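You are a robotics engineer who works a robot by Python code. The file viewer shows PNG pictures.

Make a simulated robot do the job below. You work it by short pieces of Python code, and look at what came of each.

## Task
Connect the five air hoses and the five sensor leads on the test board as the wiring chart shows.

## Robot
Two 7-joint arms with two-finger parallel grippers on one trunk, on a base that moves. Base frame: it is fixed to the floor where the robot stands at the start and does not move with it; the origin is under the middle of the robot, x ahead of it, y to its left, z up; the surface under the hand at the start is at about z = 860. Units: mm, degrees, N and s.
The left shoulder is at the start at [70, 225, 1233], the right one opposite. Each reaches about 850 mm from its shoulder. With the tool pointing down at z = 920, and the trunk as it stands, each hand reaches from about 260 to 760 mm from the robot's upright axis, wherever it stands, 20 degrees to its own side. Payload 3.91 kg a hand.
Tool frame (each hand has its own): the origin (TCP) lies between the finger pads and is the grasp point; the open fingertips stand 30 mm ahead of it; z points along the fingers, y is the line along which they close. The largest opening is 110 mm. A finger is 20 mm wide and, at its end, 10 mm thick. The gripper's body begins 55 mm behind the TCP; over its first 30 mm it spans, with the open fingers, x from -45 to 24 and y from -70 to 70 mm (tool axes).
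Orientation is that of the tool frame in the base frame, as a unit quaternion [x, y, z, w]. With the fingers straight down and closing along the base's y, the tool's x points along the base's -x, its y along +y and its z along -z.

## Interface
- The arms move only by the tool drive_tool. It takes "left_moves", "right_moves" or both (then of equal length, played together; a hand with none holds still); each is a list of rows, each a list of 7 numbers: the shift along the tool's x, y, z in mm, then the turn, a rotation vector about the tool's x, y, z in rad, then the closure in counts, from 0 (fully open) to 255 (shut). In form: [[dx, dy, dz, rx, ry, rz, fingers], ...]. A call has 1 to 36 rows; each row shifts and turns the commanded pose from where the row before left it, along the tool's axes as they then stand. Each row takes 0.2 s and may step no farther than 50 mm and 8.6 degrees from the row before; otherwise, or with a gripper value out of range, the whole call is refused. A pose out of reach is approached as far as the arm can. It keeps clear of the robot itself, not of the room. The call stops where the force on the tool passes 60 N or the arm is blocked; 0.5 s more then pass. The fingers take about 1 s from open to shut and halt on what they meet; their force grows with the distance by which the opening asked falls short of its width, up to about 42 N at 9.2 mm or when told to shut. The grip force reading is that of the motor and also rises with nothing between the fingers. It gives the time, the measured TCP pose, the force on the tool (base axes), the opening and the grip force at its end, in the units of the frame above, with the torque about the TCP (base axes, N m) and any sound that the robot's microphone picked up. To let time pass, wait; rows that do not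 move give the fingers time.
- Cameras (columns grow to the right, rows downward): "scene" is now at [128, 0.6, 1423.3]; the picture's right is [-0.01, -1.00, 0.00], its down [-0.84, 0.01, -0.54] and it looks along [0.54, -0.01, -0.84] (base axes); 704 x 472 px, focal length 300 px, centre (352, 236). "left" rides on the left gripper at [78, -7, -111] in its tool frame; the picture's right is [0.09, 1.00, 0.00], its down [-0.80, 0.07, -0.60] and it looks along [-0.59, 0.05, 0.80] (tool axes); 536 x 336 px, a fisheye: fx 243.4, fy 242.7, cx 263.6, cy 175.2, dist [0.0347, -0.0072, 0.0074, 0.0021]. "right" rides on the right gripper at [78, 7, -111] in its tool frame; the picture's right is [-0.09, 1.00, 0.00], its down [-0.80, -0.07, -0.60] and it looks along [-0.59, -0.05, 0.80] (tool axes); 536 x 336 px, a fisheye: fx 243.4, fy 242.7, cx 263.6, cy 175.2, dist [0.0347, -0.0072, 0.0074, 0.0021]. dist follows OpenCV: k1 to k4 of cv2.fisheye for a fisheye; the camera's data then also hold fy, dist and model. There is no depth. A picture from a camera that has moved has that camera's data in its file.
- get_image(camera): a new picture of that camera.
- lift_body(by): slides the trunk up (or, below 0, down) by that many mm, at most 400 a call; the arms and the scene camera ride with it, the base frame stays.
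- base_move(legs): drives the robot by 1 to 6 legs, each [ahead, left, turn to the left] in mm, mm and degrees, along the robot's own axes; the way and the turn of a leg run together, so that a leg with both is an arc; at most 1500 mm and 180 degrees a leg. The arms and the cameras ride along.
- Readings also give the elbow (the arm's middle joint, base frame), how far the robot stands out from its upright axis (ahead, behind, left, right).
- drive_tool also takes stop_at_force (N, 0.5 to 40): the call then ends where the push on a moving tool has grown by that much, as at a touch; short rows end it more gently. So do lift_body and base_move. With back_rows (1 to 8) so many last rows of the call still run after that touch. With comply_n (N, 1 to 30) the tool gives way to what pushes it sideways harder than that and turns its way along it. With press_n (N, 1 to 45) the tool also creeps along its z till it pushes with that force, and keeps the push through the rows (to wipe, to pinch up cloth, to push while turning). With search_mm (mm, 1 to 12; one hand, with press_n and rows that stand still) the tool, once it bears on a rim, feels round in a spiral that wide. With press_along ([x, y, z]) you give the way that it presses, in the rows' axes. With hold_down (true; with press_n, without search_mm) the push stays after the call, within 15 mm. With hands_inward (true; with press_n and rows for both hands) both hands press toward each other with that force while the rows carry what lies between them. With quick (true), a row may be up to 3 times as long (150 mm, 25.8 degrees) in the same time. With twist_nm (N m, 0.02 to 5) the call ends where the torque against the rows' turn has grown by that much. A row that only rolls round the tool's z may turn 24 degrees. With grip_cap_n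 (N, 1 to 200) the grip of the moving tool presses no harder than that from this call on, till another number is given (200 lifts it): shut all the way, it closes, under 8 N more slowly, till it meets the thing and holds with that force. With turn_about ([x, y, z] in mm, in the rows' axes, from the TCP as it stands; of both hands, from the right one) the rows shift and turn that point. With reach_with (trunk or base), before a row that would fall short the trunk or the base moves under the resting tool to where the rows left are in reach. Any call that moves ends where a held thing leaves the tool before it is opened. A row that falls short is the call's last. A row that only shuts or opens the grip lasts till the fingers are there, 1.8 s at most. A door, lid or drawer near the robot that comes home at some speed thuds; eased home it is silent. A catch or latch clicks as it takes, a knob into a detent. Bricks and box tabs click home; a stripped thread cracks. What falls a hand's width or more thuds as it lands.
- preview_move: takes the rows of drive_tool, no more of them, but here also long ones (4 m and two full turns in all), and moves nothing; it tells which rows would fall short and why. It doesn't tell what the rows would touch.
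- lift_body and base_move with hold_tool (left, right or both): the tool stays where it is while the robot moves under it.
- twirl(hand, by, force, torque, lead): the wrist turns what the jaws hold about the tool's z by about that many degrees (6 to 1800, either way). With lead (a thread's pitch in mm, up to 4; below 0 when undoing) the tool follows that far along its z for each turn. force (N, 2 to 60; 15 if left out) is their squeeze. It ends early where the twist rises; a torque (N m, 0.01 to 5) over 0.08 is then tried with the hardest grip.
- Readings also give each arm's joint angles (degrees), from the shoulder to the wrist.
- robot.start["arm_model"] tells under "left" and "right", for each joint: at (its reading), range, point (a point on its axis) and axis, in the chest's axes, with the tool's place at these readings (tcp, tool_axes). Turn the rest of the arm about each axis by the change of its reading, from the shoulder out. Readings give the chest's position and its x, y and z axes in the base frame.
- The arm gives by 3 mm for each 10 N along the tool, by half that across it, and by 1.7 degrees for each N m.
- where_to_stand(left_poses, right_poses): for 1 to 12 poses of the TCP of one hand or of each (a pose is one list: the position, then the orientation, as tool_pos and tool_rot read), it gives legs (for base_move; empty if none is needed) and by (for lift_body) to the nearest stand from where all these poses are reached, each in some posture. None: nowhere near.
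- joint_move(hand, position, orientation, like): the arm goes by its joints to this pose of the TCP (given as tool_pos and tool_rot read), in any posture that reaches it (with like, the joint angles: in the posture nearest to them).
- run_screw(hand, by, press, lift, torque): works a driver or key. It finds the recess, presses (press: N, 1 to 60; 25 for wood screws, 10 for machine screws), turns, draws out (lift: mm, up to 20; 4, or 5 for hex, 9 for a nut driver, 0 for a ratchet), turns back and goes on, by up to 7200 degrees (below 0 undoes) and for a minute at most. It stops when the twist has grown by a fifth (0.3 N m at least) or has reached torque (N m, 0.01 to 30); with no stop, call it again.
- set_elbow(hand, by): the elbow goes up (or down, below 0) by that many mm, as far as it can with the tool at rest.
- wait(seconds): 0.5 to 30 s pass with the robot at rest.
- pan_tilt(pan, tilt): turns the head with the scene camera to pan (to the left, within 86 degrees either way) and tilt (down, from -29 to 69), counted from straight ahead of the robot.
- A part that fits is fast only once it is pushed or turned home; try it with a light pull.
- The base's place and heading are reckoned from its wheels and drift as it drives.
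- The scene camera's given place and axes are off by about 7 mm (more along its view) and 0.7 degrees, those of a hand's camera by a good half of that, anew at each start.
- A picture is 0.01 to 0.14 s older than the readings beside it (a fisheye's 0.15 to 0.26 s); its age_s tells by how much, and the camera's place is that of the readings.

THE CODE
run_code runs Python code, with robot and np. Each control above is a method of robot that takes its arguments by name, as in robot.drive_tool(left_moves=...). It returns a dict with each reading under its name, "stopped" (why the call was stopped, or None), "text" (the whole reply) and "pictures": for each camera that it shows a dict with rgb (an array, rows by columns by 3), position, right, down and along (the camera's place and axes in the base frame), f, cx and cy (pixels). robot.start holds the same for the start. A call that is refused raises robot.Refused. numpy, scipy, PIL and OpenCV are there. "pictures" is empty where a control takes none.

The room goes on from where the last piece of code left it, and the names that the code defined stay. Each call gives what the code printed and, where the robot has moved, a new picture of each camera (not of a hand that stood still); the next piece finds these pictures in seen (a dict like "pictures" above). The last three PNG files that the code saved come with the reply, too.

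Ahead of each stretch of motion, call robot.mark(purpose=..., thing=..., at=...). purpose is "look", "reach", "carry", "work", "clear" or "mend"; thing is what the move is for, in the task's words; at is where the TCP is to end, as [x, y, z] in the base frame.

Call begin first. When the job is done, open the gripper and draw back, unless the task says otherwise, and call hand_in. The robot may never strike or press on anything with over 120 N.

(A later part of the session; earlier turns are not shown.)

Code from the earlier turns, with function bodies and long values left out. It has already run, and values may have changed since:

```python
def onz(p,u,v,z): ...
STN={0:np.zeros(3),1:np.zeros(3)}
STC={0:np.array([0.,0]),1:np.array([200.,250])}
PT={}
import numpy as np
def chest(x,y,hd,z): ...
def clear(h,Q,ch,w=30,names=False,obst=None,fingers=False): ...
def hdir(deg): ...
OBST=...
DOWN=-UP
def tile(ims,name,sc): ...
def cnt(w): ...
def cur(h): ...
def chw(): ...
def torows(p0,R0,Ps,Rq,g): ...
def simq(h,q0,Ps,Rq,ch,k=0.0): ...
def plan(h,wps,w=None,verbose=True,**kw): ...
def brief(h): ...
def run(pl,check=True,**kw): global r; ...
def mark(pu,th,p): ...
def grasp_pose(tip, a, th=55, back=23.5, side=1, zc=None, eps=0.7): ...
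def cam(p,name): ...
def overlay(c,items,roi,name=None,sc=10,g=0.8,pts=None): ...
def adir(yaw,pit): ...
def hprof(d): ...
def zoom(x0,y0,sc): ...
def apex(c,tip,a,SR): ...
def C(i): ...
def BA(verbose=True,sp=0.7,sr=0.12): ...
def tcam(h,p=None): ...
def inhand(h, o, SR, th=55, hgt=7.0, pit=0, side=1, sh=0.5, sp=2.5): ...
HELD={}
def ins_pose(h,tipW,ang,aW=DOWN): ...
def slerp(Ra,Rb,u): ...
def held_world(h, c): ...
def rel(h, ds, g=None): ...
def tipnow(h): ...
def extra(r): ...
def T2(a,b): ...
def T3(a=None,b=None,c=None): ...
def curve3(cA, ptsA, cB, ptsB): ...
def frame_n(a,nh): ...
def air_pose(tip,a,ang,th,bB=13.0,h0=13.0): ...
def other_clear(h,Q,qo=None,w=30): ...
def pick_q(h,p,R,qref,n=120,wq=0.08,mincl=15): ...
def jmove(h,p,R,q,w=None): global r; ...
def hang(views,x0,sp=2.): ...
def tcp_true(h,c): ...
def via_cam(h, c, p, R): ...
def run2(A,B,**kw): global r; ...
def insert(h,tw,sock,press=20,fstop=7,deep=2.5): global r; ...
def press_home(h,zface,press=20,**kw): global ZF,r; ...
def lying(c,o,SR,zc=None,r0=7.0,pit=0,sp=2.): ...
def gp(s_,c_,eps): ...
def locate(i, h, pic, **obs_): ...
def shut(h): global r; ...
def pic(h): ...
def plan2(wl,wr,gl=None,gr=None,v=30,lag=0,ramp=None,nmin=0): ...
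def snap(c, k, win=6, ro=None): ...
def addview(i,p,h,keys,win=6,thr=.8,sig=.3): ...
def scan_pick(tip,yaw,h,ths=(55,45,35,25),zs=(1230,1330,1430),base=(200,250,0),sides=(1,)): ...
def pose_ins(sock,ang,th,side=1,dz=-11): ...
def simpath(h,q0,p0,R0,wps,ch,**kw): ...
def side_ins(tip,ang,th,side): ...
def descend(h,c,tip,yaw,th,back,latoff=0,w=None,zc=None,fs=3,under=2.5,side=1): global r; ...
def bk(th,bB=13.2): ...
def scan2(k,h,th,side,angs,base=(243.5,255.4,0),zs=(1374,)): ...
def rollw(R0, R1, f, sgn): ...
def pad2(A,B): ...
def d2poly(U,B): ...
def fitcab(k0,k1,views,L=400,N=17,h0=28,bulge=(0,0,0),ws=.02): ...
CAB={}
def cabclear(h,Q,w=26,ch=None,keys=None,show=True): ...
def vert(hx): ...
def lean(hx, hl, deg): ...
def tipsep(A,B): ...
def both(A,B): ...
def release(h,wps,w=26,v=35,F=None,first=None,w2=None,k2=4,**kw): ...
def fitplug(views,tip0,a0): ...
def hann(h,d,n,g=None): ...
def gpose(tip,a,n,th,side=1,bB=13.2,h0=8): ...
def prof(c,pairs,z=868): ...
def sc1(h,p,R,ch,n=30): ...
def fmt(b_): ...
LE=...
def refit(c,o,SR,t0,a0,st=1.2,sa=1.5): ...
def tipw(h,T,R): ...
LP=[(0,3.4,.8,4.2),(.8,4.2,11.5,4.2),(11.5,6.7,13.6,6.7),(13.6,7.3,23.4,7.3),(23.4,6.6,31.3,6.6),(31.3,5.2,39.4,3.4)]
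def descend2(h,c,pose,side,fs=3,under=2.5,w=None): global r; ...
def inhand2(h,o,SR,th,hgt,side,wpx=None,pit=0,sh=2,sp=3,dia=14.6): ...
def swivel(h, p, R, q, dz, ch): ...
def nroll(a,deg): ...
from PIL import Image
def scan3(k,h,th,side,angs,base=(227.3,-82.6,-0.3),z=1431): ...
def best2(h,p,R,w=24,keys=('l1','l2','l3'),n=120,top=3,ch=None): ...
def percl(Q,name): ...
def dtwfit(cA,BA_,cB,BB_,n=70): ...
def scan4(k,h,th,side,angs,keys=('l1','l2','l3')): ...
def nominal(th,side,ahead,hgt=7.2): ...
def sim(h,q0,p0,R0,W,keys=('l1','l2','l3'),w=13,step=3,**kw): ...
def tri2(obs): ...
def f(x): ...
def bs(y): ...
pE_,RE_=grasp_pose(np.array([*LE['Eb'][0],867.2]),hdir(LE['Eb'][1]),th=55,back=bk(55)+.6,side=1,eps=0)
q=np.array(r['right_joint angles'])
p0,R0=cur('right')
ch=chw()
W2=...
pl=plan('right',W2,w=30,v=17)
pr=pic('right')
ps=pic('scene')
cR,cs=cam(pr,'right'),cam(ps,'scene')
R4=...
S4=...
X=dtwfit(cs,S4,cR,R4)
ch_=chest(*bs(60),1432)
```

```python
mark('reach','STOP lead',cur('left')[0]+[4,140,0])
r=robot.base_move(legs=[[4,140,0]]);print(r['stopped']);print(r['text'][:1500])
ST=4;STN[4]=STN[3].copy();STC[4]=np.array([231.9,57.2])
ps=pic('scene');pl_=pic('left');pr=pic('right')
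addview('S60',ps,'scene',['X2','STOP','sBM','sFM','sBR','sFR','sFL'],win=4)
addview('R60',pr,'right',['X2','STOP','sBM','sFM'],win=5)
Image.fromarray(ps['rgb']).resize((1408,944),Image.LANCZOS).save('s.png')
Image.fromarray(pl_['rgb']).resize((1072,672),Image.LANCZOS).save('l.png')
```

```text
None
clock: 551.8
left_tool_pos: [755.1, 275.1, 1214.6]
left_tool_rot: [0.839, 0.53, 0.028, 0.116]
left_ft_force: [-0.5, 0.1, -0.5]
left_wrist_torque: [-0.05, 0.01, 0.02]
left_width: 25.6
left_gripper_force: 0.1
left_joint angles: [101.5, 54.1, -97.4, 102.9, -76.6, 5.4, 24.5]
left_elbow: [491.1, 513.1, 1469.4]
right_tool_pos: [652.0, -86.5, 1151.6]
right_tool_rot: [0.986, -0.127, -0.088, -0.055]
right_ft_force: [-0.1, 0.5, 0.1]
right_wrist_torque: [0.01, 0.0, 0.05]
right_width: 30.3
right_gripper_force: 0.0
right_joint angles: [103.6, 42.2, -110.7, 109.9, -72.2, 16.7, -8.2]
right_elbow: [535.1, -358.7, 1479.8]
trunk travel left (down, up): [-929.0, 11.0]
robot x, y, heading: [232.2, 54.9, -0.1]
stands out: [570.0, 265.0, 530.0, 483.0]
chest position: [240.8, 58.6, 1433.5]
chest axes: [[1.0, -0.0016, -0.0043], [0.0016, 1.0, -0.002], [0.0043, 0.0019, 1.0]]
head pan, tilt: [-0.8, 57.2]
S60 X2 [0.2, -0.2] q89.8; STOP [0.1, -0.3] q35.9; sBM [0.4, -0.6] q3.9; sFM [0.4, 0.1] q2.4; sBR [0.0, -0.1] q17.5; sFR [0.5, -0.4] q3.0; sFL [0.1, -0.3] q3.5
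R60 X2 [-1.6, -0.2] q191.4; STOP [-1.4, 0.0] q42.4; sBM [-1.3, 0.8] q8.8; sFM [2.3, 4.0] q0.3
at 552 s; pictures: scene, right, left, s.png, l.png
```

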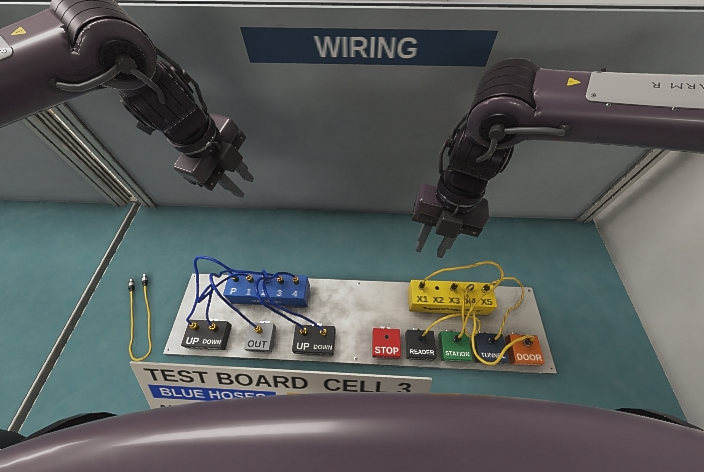

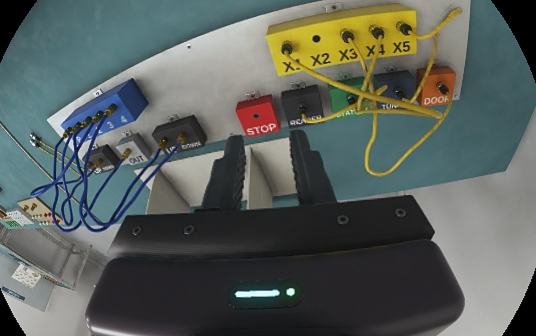

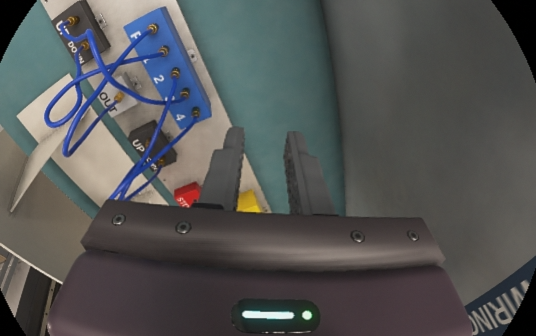

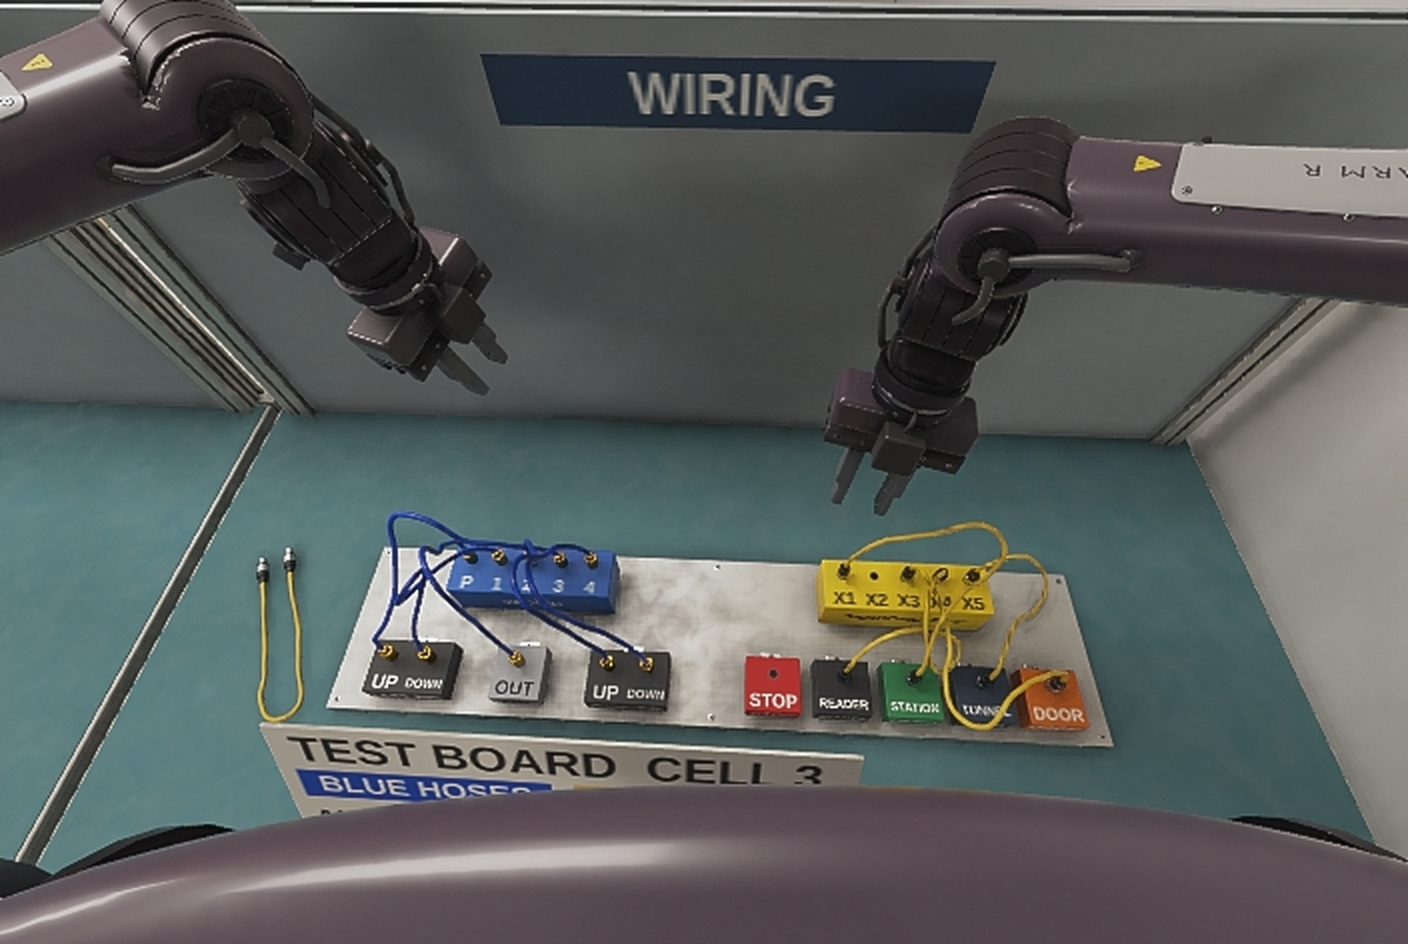

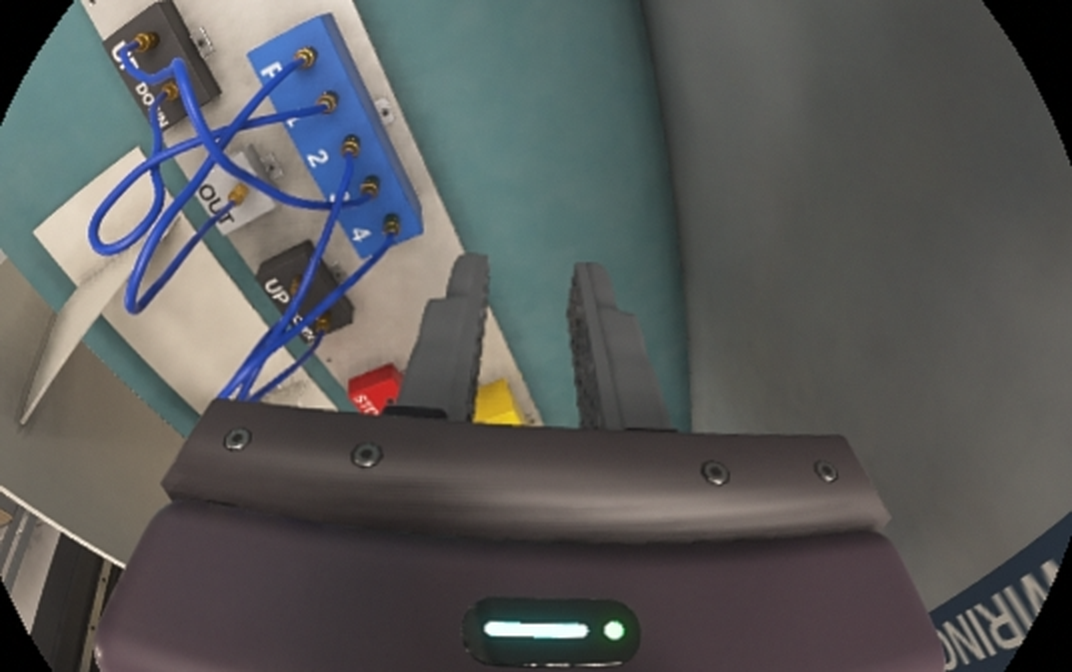

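```python
BA(False,sp=1.5,sr=.25);print(STN[4])
cs=C('S60');overlay(cs,[(np.array([*LE[k][0],867.2]),hdir(LE[k][1]),LP) for k in('Ea','Eb')],(115,262,165,302),name='o1.png',sc=18)
l0,LR0=cur('left');p0,R0=cur('right');ch=chw()
HK=['h1','h2','h3','h4','h5']
wl=[(np.array([765,470,1160.]),slerp(LR0,RE_,.3)),(np.array([735,615,1030.]),slerp(LR0,RE_,.75)),(pE_+[0,0,45],RE_)]
pA_,RA_=air_pose(np.array([755,-60,930.]),DOWN,292,55,bB=14,h0=11);pW=pA_+125*hdir(292)+[-15,0,25]
wr=[(np.array([735,-150,1120.]),slerp(R0,RA_,.5)),(pW,RA_)]
A,B=plan2(wl,wr,gl=26,gr=30,v=30)
cabclear('left',A['Q'],26,keys=HK);cabclear('right',B['Q'],30,keys=['l1','l2','l3','l4']);print(A['Q'][::2].round(),pW)
print(clear('left',A['Q'],ch,26,False,obst={'chart':OBST['chart']}).round())
```

```text
[ 0.3 -0.3 -0.2]
plan 19 rows ok True clear 63 board@18 jm 8 qend [  60   70 -135   76   33  -25  -65]
plan 19 rows ok True clear 46 wall@18 jm 12 qend [  77   25 -120   35  -61   55   -4]
between arms 282.0 0
  cables {'h3': (92, 18, 34), 'h1': (135, 18, 34), 'h2': (134, 3, 20), 'h4': (189, 0, 0), 'h5': (145, 0, 0)}
  cables {'l1': (107, 18, 62), 'l2': (109, 15, 10), 'l3': (116, 14, 11), 'l4': (53, 4, 10)}
[[ 101.   55.  -98.  102.  -76.    5.   22.]
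 [ 101.   61. -101.  102.  -75.    1.   12.]
 [ 101.   67. -103.  101.  -72.   -4.    1.]
 [ 100.   73. -106.   99.  -67.   -8.  -11.]
 [  97.   78. -109.   99.  -58.  -14.  -23.]
 [  92.   83. -113.   98.  -43.  -19.  -37.]
 [  86.   85. -119.   95.  -24.  -20.  -51.]
 [  79.   84. -125.   90.   -3.  -21.  -60.]
 [  68.   76. -132.   83.   20.  -23.  -65.]
 [  60.   70. -135.   76.   33.  -25.  -65.]] [ 792.2 -189.2  999.3]
[185. 189. 193. 198. 202. 205. 209. 212. 214. 216. 210. 198. 186. 175. 164. 154. 148. 144. 143.]
at 552 s; pictures: o1.png
```

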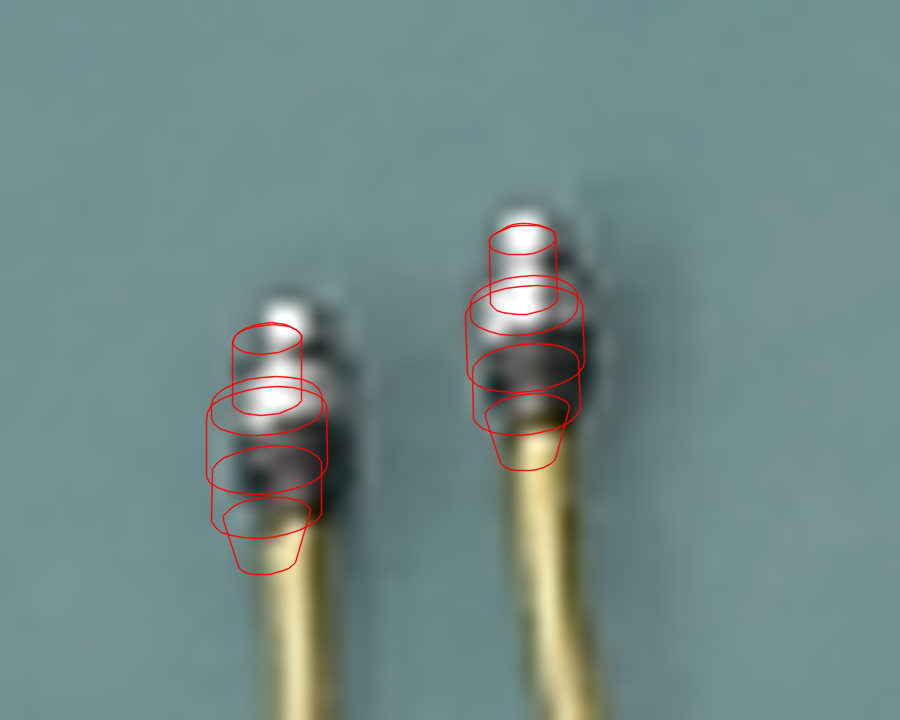

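```python
pA_,RA_=air_pose(np.array([735,-25,930.]),DOWN,285,55,bB=14,h0=11);pW=pA_+115*hdir(285)+[0,0,20]
wr=[(np.array([735,-125,1120.]),slerp(R0,RA_,.5)),(pW,RA_)]
tE=np.array([731,638.5,867.2]);pE_,RE_=grasp_pose(tE,hdir(21),th=55,back=bk(55)+.6,side=1,eps=0)
wl=[(np.array([765,470,1160.]),slerp(LR0,RE_,.3)),(np.array([735,615,1030.]),slerp(LR0,RE_,.75)),(pE_+[0,0,42],RE_)]
A,B=plan2(wl,wr,gl=26,gr=30,v=30);cabclear('right',B['Q'],30,keys=['l1','l2','l3','l4'])
mark('reach','STOP lead, first plug',pE_+[0,0,42])
print(run2(A,B))
pl_=pic('left');c=cam(pl_,'left')
overlay(c,[(tE,hdir(21),LP)],(200,50,320,170),name='o1.png',sc=8)
```

```text
plan 19 rows ok True clear 61 board@18 jm 8 qend [  59   69 -135   74   32  -25  -64]
plan 19 rows ok True clear 76 wall@18 jm 12 qend [  75   36 -107   58  -55   37   11]
between arms 281.0 0
  cables {'l1': (98, 18, 62), 'l2': (97, 18, 62), 'l3': (94, 18, 62), 'l4': (54, 15, 32)}
left t 556.2 stop None pos [689.8 620.8 928.7] F [0.1, 0.2, -0.3] w 25.6 gf 0.2 q [  53   71 -126   76   32  -24  -68] elb [388.8, 557.7, 1356.5] chest z 1433.5 {}
  err [ 0.  -1.9  1.3]
right t 556.2 stop None pos [ 769.2 -150.2  995.5] F [0.6, -0.8, -0.7] w 30.3 gf 0.1 q [  74   37 -106   58  -55   37   11] elb [544.1, -336.5, 1360.8] chest z 1433.5 {}
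  err [ 0.7 -0.2  1.2]
True
at 556 s; pictures: scene, right, left, o1.png
```

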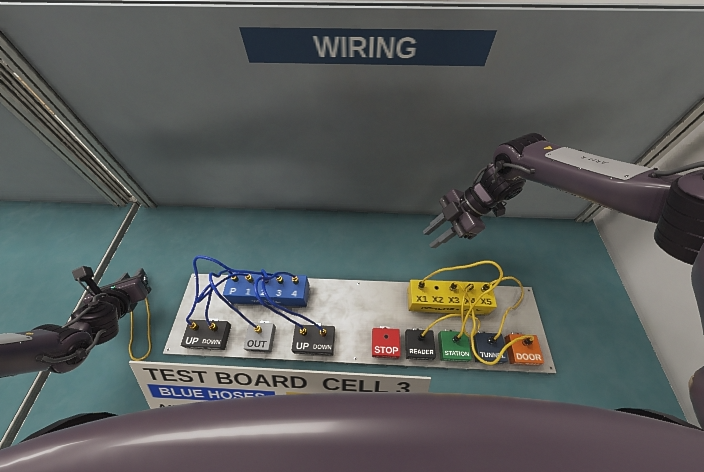

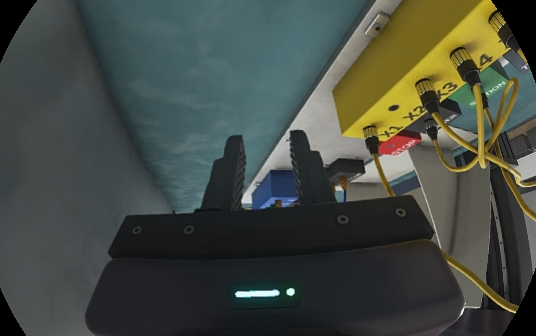

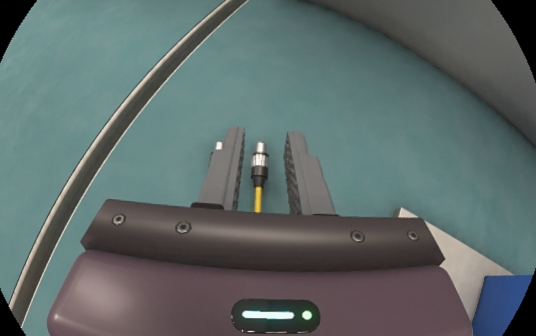

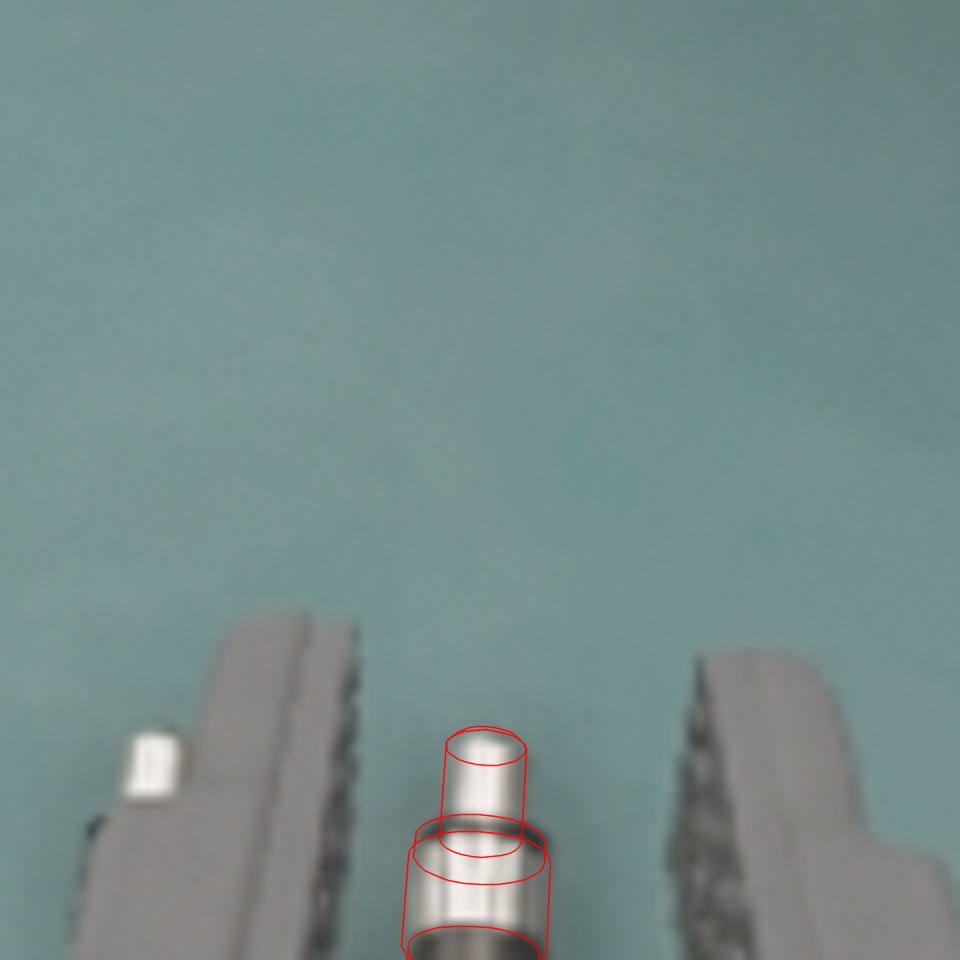

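```python
overlay(c,[(tE,hdir(21),LP)],(235,130,285,200),name='o2.png',sc=12)
mark('reach','STOP lead, first plug',pE_)
d=descend('left',c,tE-0.3*hdir(21)-0.2*hdir(111),21,55,bk(55)+1.0,side=1,w=22.5)
if abs(d)<3: shut('left')
HELD['left']=nominal(55,1,bk(55)+1.0)
pl_=pic('left');c=cam(pl_,'left')
overlay(c,[(*held_world('left',c),LP)],(227,105,307,190),name='o1.png',sc=11,g=.7)
```

```text
corner z 860.2 [0.0, 0.2, 0.2] stopped in row 13  xy err [-0.1 -0.3] [  46.   62. -125.   63.   34.  -24.  -62.]
shut 12.1 42.2 [-0.8, 0.3, 0.3]
at 561 s; pictures: scene, left, o2.png, o1.png
```

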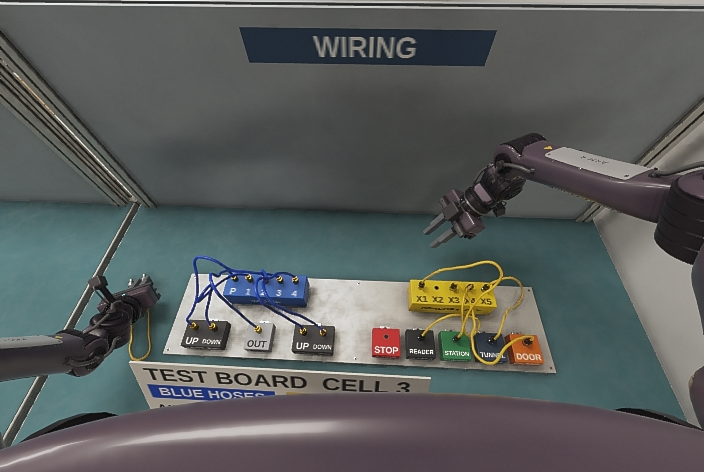

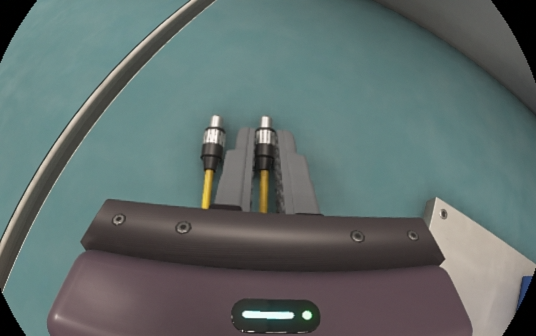

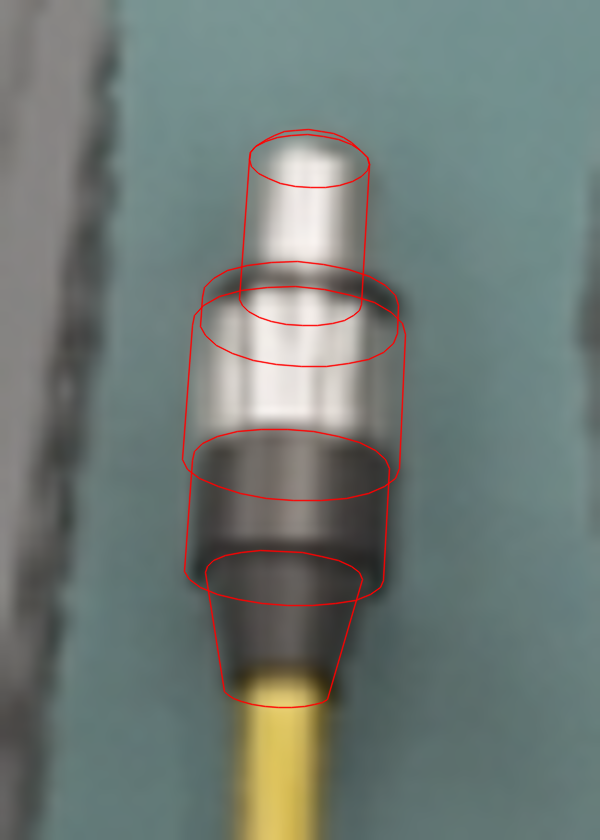

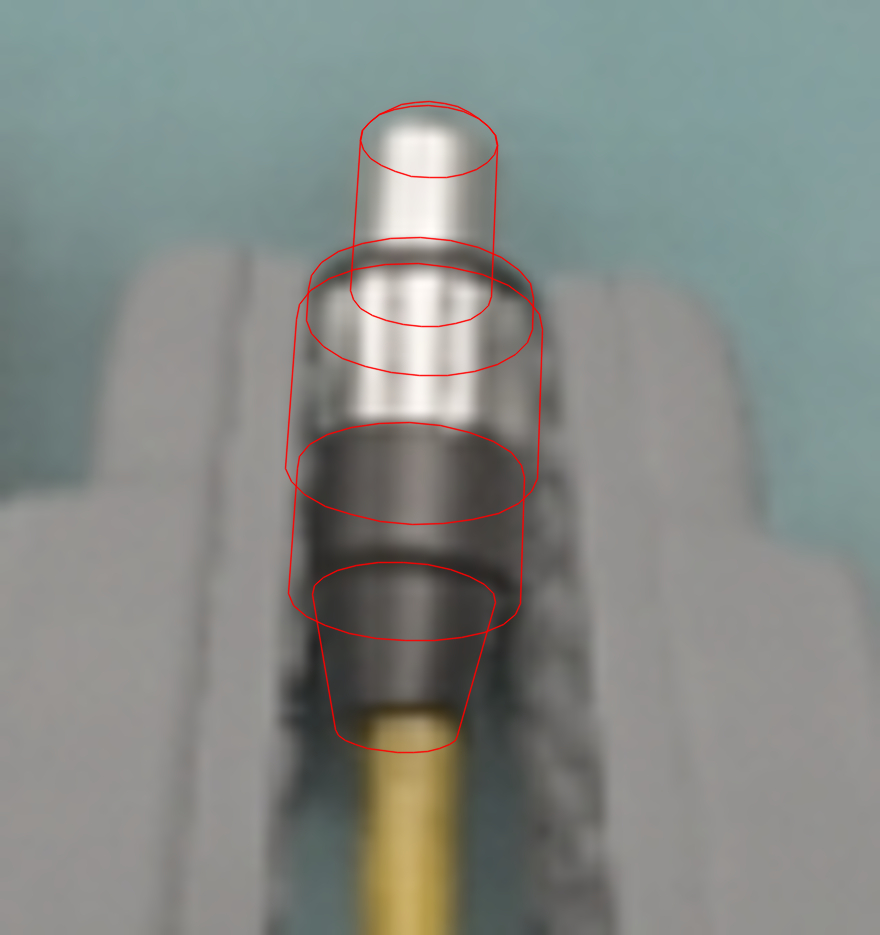

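```python
HELD['left']=nominal(55,1,bk(55)+.4)
l0,LR0=cur('left');TL=tipnow('left');ch=chw()
_,RC=ins_pose('left',(0,0,0),80)
W=[tipw('left',TL+[4,1,50],LR0),tipw('left',(765,625,1030),slerp(LR0,RC,.4)),tipw('left',(790,590,1140),slerp(LR0,RC,.68))]
pl=plan('left',W,v=24);cabclear('left',pl['Q'],13,keys=HK);print(pl['Q'][::3].round())
Wb=[tipw('left',(792,560,1275),slerp(LR0,RC,.78)),tipw('left',(795,320,1280),RC),tipw('left',(765,50,1280),RC)]
Q=sim('left',pl['Q'][-1],*W[-1],Wb,keys=HK,v=30);print(other_clear('left',Q).min())
for f in(.68,.78): 
    R_=slerp(LR0,RC,f);a=-(R_@HELD['left'][1]);print(f,'exit',a.round(2))
```

```text
plan 15 rows ok True clear 33 table@0 jm 1 qend [  99   57 -107   43  -83   23  -42]
  cables {'h3': (90, 0, 34), 'h1': (134, 0, 34), 'h2': (167, 3, 34), 'h4': (243, 2, 34), 'h5': (295, 5, 34)}
[[  47.   64. -125.   66.   33.  -24.  -63.]
 [  61.   78. -121.   83.   15.  -21.  -65.]
 [  76.   84. -110.   87.  -25.  -12.  -51.]
 [  86.   78. -103.   76.  -56.    1.  -41.]
 [  94.   65. -100.   56.  -77.   14.  -40.]]
sim 23 ok False clear 84 wall@13 jm 0  cables {'h3': (240, 11, 1), 'h1': (272, 12, 1), 'h2': (247, 13, 1), 'h4': (293, 17, 1), 'h5': (230, 16, 1)}
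[[ 110   52 -127   42  -83   37  -39]
 [ 125   46 -146   46  -83   55  -31]
 [ 128   42 -146   53  -83   62  -18]
 [ 125   39 -140   57  -83   66   -4]
 [ 120   43 -121   68  -79   57   17]
 [ 115   43 -109   79  -72   49   35]
 [ 111   37 -101   84  -67   43   49]
 [ 109   30  -98   84  -64   39   57]]
259.21589467102086
0.68 exit [-0.4 -0.3  0.9]
0.78 exit [-0.2 -0.2  0.9]
at 561 s; pictures: none, as the robot has not moved
```

```python
W=[tipw('left',TL+[4,1,50],LR0),tipw('left',(770,635,1010),lean(235,205,32)),tipw('left',(795,625,1150),lean(275,190,12))]
pl=plan('left',W,v=24);cabclear('left',pl['Q'],13,keys=HK);print(pl['Q'][::3].round())
Wb=[tipw('left',(795,615,1290),lean(275,190,12)),tipw('left',(795,340,1295),lean(272,120,12)),tipw('left',(765,70,1290),lean(268,95,24))]
Q=sim('left',pl['Q'][-1],*W[-1],Wb,keys=HK,v=30);print(other_clear('left',Q).min())
for T,R_ in [W[-1]]+Wb: print('exit',(-(R_@HELD['left'][1])).round(2))
```

```text
plan 16 rows ok True clear 33 table@0 jm 4 qend [ 95  66 -93  57 -80   1  -3]
  cables {'h3': (90, 0, 34), 'h1': (134, 0, 34), 'h2': (164, 4, 34), 'h4': (240, 3, 34), 'h5': (292, 4, 84)}
[[  47.   64. -125.   66.   33.  -24.  -63.]
 [  59.   77. -121.   82.   18.  -23.  -63.]
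 [  72.   83. -111.   88.  -17.  -19.  -44.]
 [  81.   81. -102.   83.  -45.  -12.  -24.]
 [  89.   74.  -96.   72.  -67.   -5.   -9.]
 [  95.   66.  -93.   57.  -80.    1.   -3.]]
sim 24 ok True clear 105 wall@14 jm 1  cables {'h3': (251, 13, 1), 'h1': (281, 14, 1), 'h2': (255, 15, 1), 'h4': (301, 18, 1), 'h5': (237, 18, 1)}
[[ 115   63 -113   58  -83    9    0]
 [ 133   55 -134   61  -83   23    5]
 [ 136   53 -134   72  -83   27   17]
 [ 134   49 -128   80  -82   30   29]
 [ 130   45 -121   85  -79   33   40]
 [ 126   41 -114   90  -74   34   52]
 [ 122   34 -108   91  -69   34   63]
 [ 119   28 -104   90  -65   33   69]]
279.5133307324489
exit [-0.1 -0.6  0.8]
exit [-0.1 -0.6  0.8]
exit [-0.1 -0.4  0.9]
exit [-0.1 -0.2  1. ]
at 561 s; pictures: none, as the robot has not moved
```

```python
pl=plan('left',W,v=22)
mark('carry','STOP lead',W[-1][0])
print(run(pl));print(tipnow('left'))
pl_=pic('left');ps=pic('scene')
Image.fromarray(pl_['rgb']).resize((1072,672),Image.LANCZOS).save('l.png')
overlay(cam(ps,'scene'),[],(60,170,260,330),name='o1.png',sc=5,g=.7)
```

```text
plan 17 rows ok True clear 32 table@0 jm 4 qend [ 95  66 -93  57 -80   1  -3]
left t 565.1 stop None pos [ 787.5  615.2 1194.5] F [-1.0, 0.4, -1.1] w 12.1 gf 41.6 q [ 92  66 -90  57 -81  -1  -4] elb [450.0, 542.0, 1443.0] chest z 1438.2 {}
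  err [ 1.1  2.1 -0.7] rot [-0.1  0.3  0.1]
True
[ 795.9  627.1 1149.2]
at 566 s; pictures: scene, left, l.png, o1.png
```

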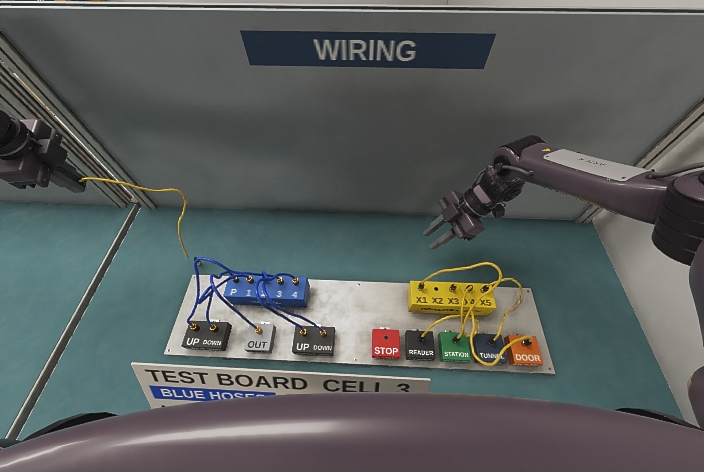

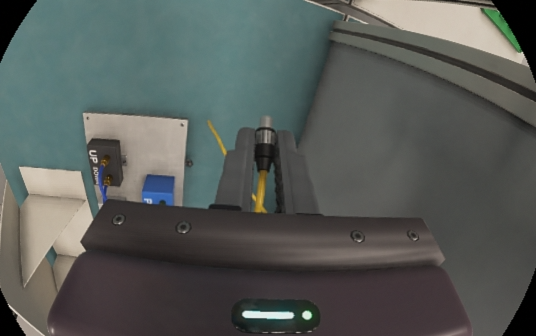

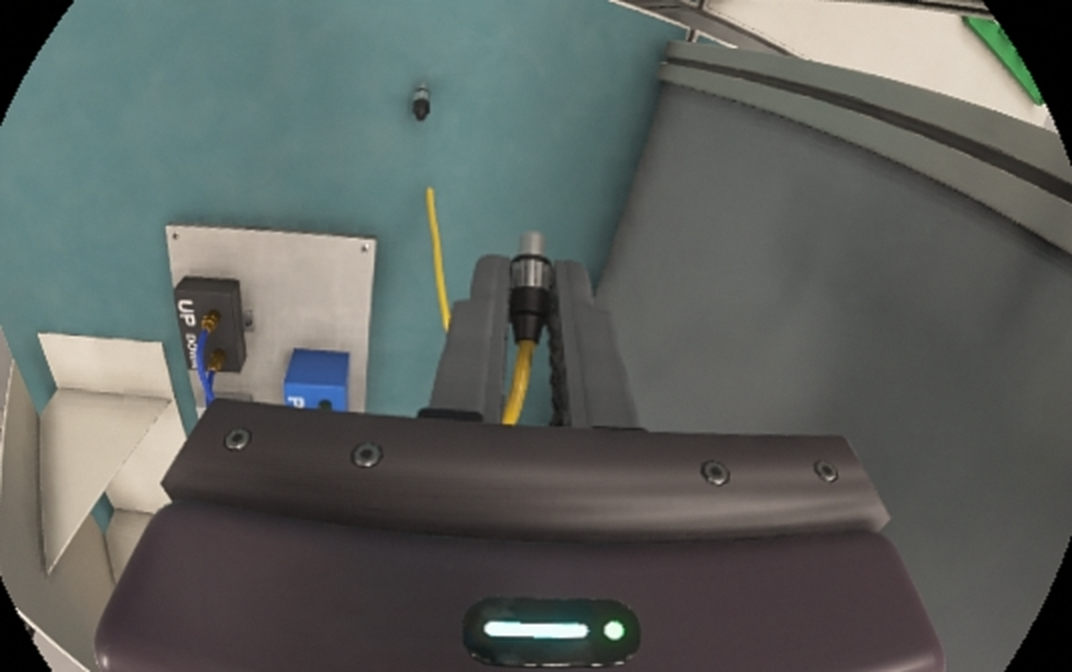

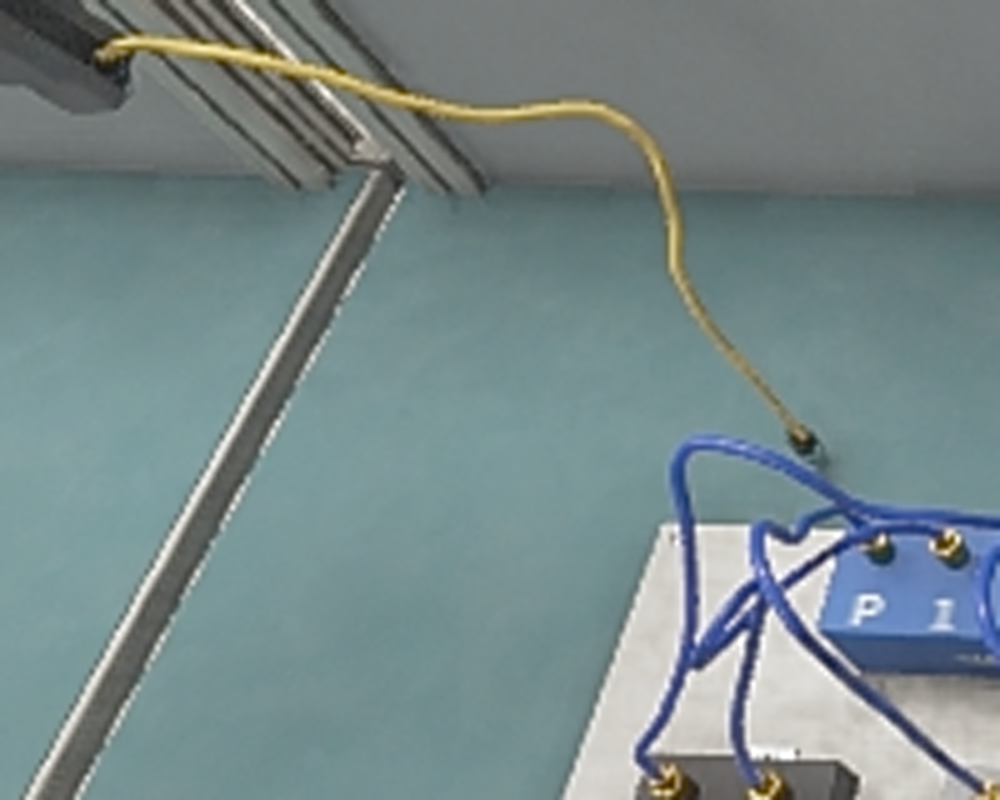

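```python
r=robot.wait(seconds=8)
ims=[pic('scene')['rgb'][170:290,120:250] for k in range(6)]
tile(ims,'o1.png',2)
```

```text
at 577 s; pictures: scene, o1.png
```

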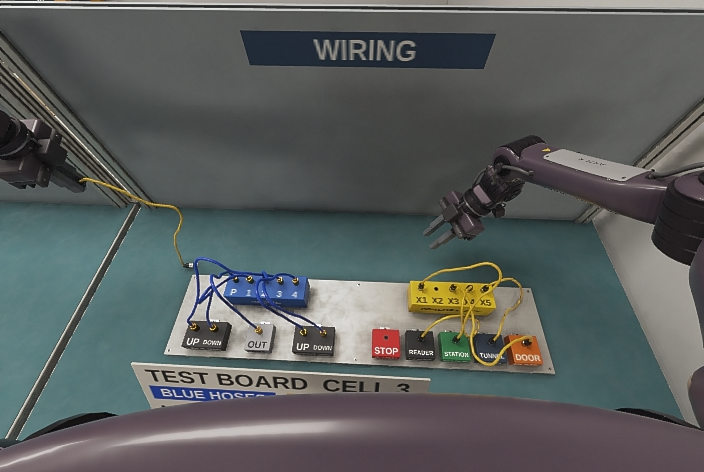

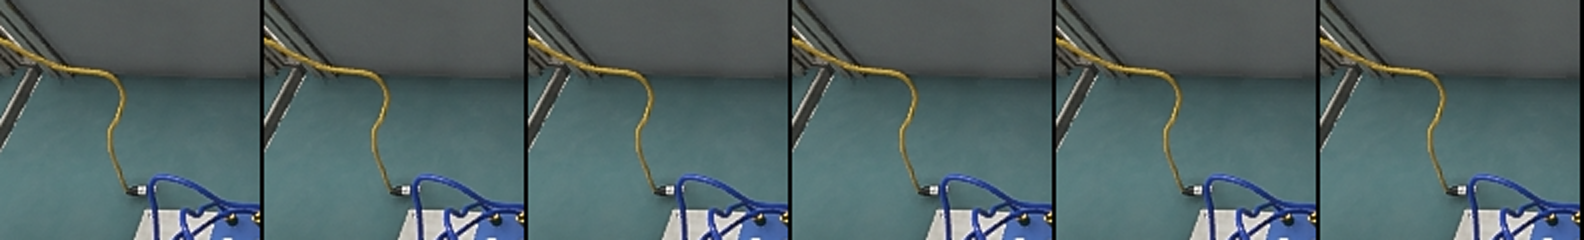

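```python
ps=pic('scene');pl_=pic('left');cs,cL=cam(ps,'scene'),cam(pl_,'left')
overlay(cs,[],(165,245,215,285),name='o1.png',sc=16,g=.7)
Image.fromarray(pl_['rgb']).resize((1072,672),Image.LANCZOS).save('l.png')
print(onz(cs,183.5,264.5,867),onz(cs,194,265,867))
```

```text
[762.2 537.2 867. ] [760.1 506.9 867. ]
at 577 s; pictures: o1.png, l.png
```

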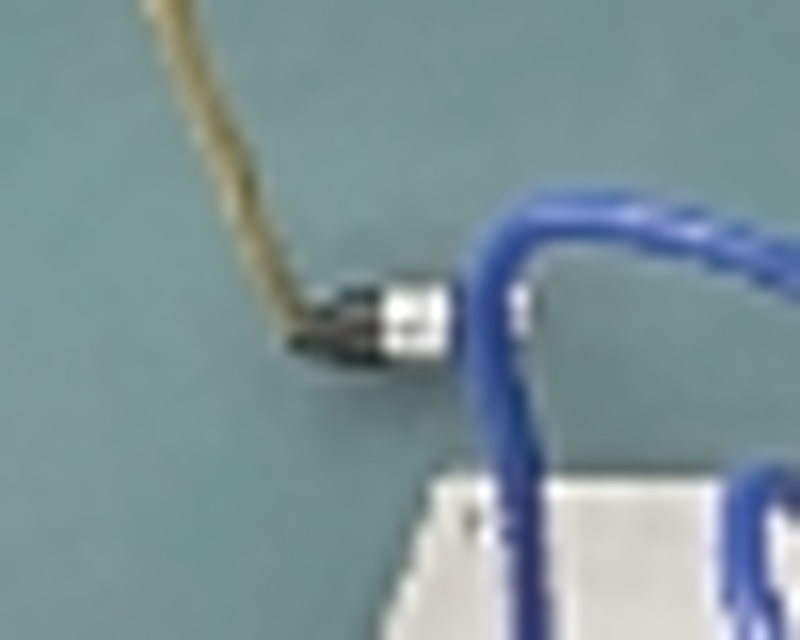

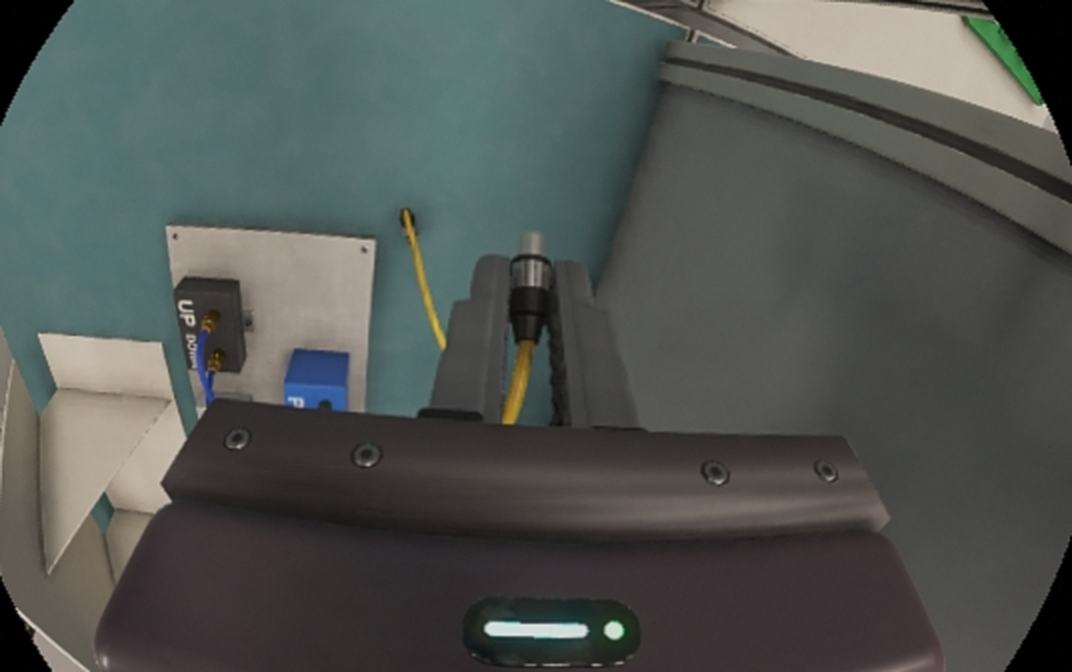

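```python
rows=hann('left',(-16,-28,45),8)+hann('left',(0,0,102),14)
l0,LR0=cur('left');pe=l0+[-16,-28,147]
Q=sim('left',np.array(r['left_joint angles']),l0,LR0,[(pe,LR0)],keys=HK,v=20)
pv=robot.preview_move(left_moves=rows);print(pv['text'])
if 'fall short' not in pv['text']:
    mark('carry','STOP lead',pe)
    r=robot.drive_tool(left_moves=rows);brief('left');print(tipnow('left'))
    ims=[pic('scene')['rgb'][140:290,90:250] for k in range(5)]
    tile(ims,'o1.png',2)
```

```text
sim 10 ok True clear 125 wall@0 jm 1  cables {'h3': (258, 0, 20), 'h1': (298, 0, 20), 'h2': (289, 0, 20), 'h4': (391, 0, 20), 'h5': (372, 0, 70)}
[[  94   65  -90   56  -82   -1   -4]
 [ 112   65 -110   61  -83    7    1]
 [ 130   61 -129   64  -83   16    5]
 [ 139   57 -140   65  -83   23    6]]
every row is in reach
left t 582.4 stop None pos [ 771.5  586.8 1342.4] F [-0.5, -0.6, -0.5] w 12.1 gf 42.7 q [ 139   58 -137   65  -85   20    6] elb [426.6, 523.8, 1555.7] chest z 1437.8 {}
[ 779.8  598.6 1297.1]
at 583 s; pictures: scene, left, o1.png
```

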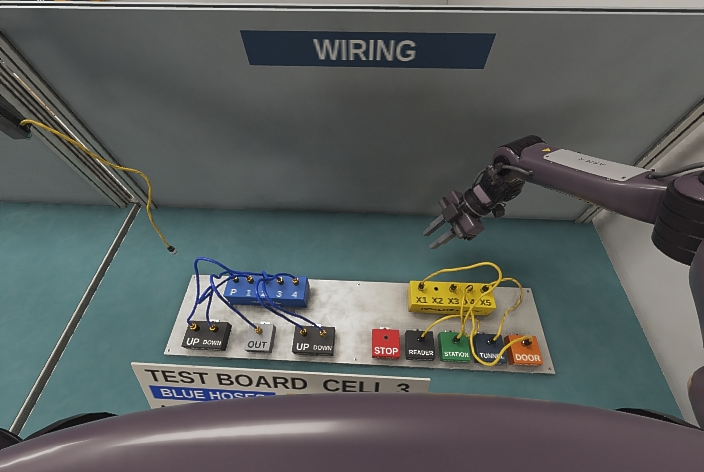

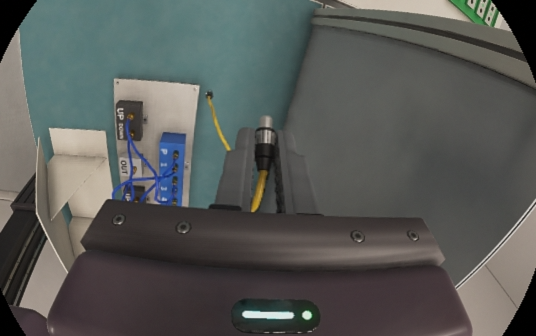

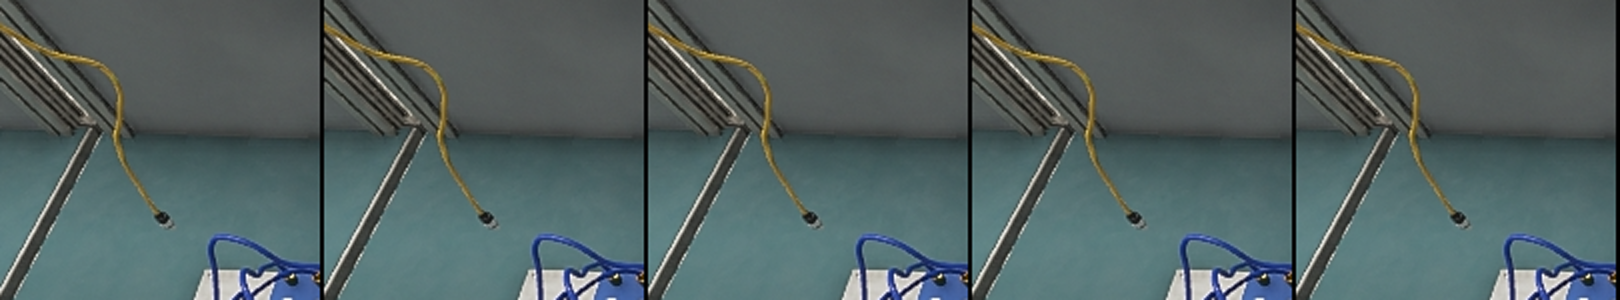

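```python
ps=pic('scene');pl_=pic('left');cs,cL=cam(ps,'scene'),cam(pl_,'left')
P,res=tri2([(cs,np.array([172.,249.5])),(cL,np.array([209.,95.]))]);print(P,res,P-tipnow('left'))
l0,LR0=cur('left');TL=tipnow('left');off=P-TL
R1=lean(272,120,8)
n=32;tt=np.arange(1,n+1)/n;s=tt-np.sin(2*np.pi*tt)/(2*np.pi)
T1=np.array([765,62,1297.])
Ts=TL+s[:,None]*(T1-TL)+np.sin(np.pi*s)[:,None]*[18,0,0];Rq=[slerp(LR0,R1,u) for u in s]
Ps=np.array([tipw('left',T,R_)[0] for T,R_ in zip(Ts,Rq)])
Q,OK=simq('left',np.array(r['left_joint angles']),Ps,Rq,chw());print(OK.all(),Q[::4].round(),clear('left',Q,chw(),13,True)[0].min(),other_clear('left',Q).min(),-(R1@HELD['left'][1]))
rows=torows(l0,LR0,Ps,Rq,255);print(robot.preview_move(left_moves=rows)['text'])
```

```text
[752.5 513.  970.6] [ 0.2 -0.4 -0.3 -0.2] [ -27.3  -85.6 -326.5]
True [[ 139.   57. -139.   65.  -83.   22.    6.]
 [ 139.   57. -139.   67.  -83.   22.    8.]
 [ 139.   55. -136.   75.  -83.   22.   17.]
 [ 136.   50. -130.   84.  -82.   24.   32.]
 [ 132.   39. -121.   89.  -80.   28.   50.]
 [ 127.   26. -114.   88.  -78.   31.   64.]
 [ 125.   16. -110.   84.  -76.   33.   70.]
 [ 124.   12. -109.   81.  -76.   33.   72.]] 90.78094160512768 266.7532219065661 [-0.  -0.5  0.9]
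every row is in reach
at 583 s; pictures: scene
```

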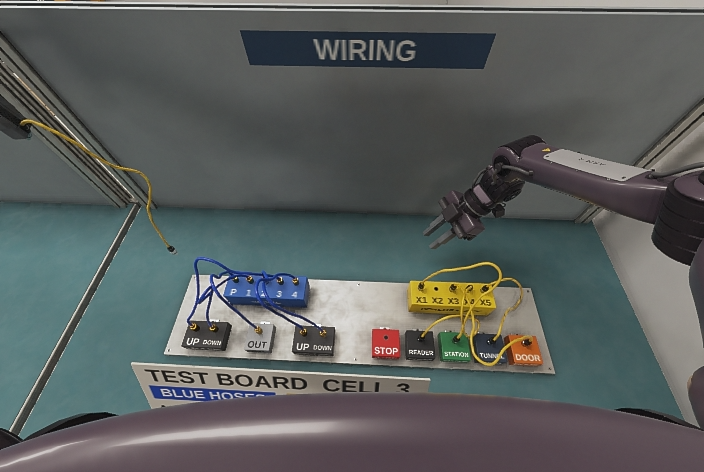

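```python
mark('carry','STOP lead',Ps[-1])
r=robot.drive_tool(left_moves=rows);brief('left');print(tipnow('left'))
ims=[pic('right')['rgb'][80:220,190:340] for k in range(5)]
tile(ims,'o1.png',2)
```

```text
left t 589.9 stop None pos [ 763.3   56.9 1343.8] F [0.3, -0.1, -0.1] w 12.1 gf 41.7 q [ 128   11 -114   83  -70   37   76] elb [541.7, 318.9, 1619.7] chest z 1438.6 {}
[ 766.4   61.4 1296.6]
at 590 s; pictures: scene, left, o1.png
```

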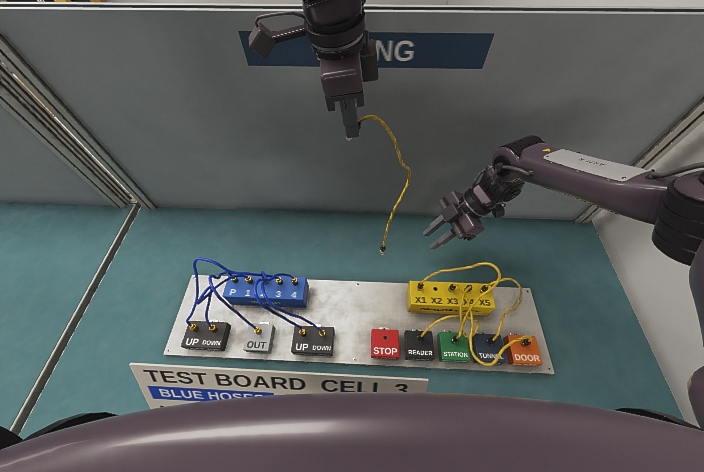

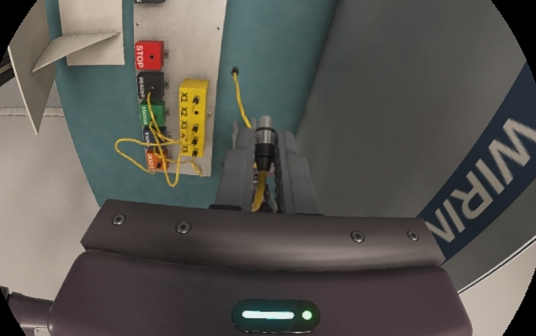

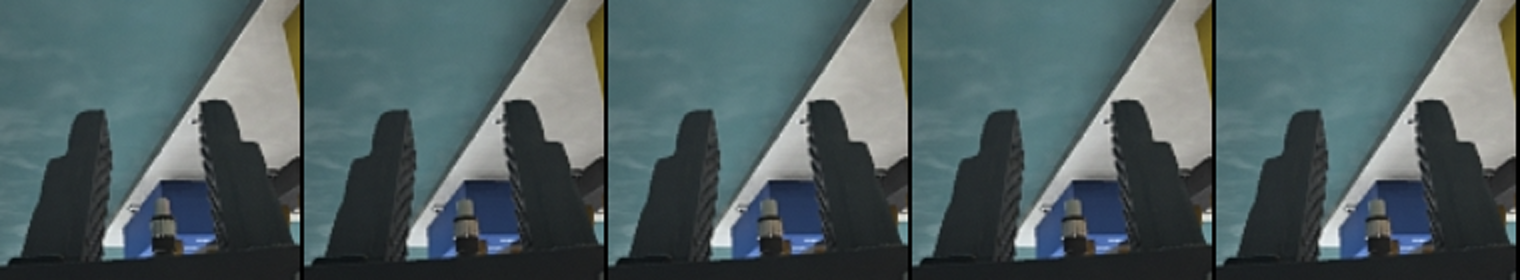

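```python
pr=pic('right');ps=pic('scene');pl_=pic('left')
addview('R61',pr,'right',['X2'],win=5);addview('S61',ps,'scene',['X2','STOP','sBR'],win=3);BA(False,sp=1.5,sr=.25)
cR,cs,cL=C('R61'),C('S61'),cam(pl_,'left')
overlay(cR,[],(250,170,295,215),name='o1.png',sc=18,g=.7)
overlay(cs,[],(365,225,405,265),name='o2.png',sc=20,g=.7)
overlay(cL,[],(220,55,260,95),name='o3.png',sc=20,g=.7)
```

```text
R61 X2 [2.0, -1.6] q65.6
S61 X2 [0.5, -0.1] q91.2; STOP [0.5, -0.1] q31.6; sBR [0.7, 0.1] q9.0
at 590 s; pictures: o1.png, o2.png, o3.png
```

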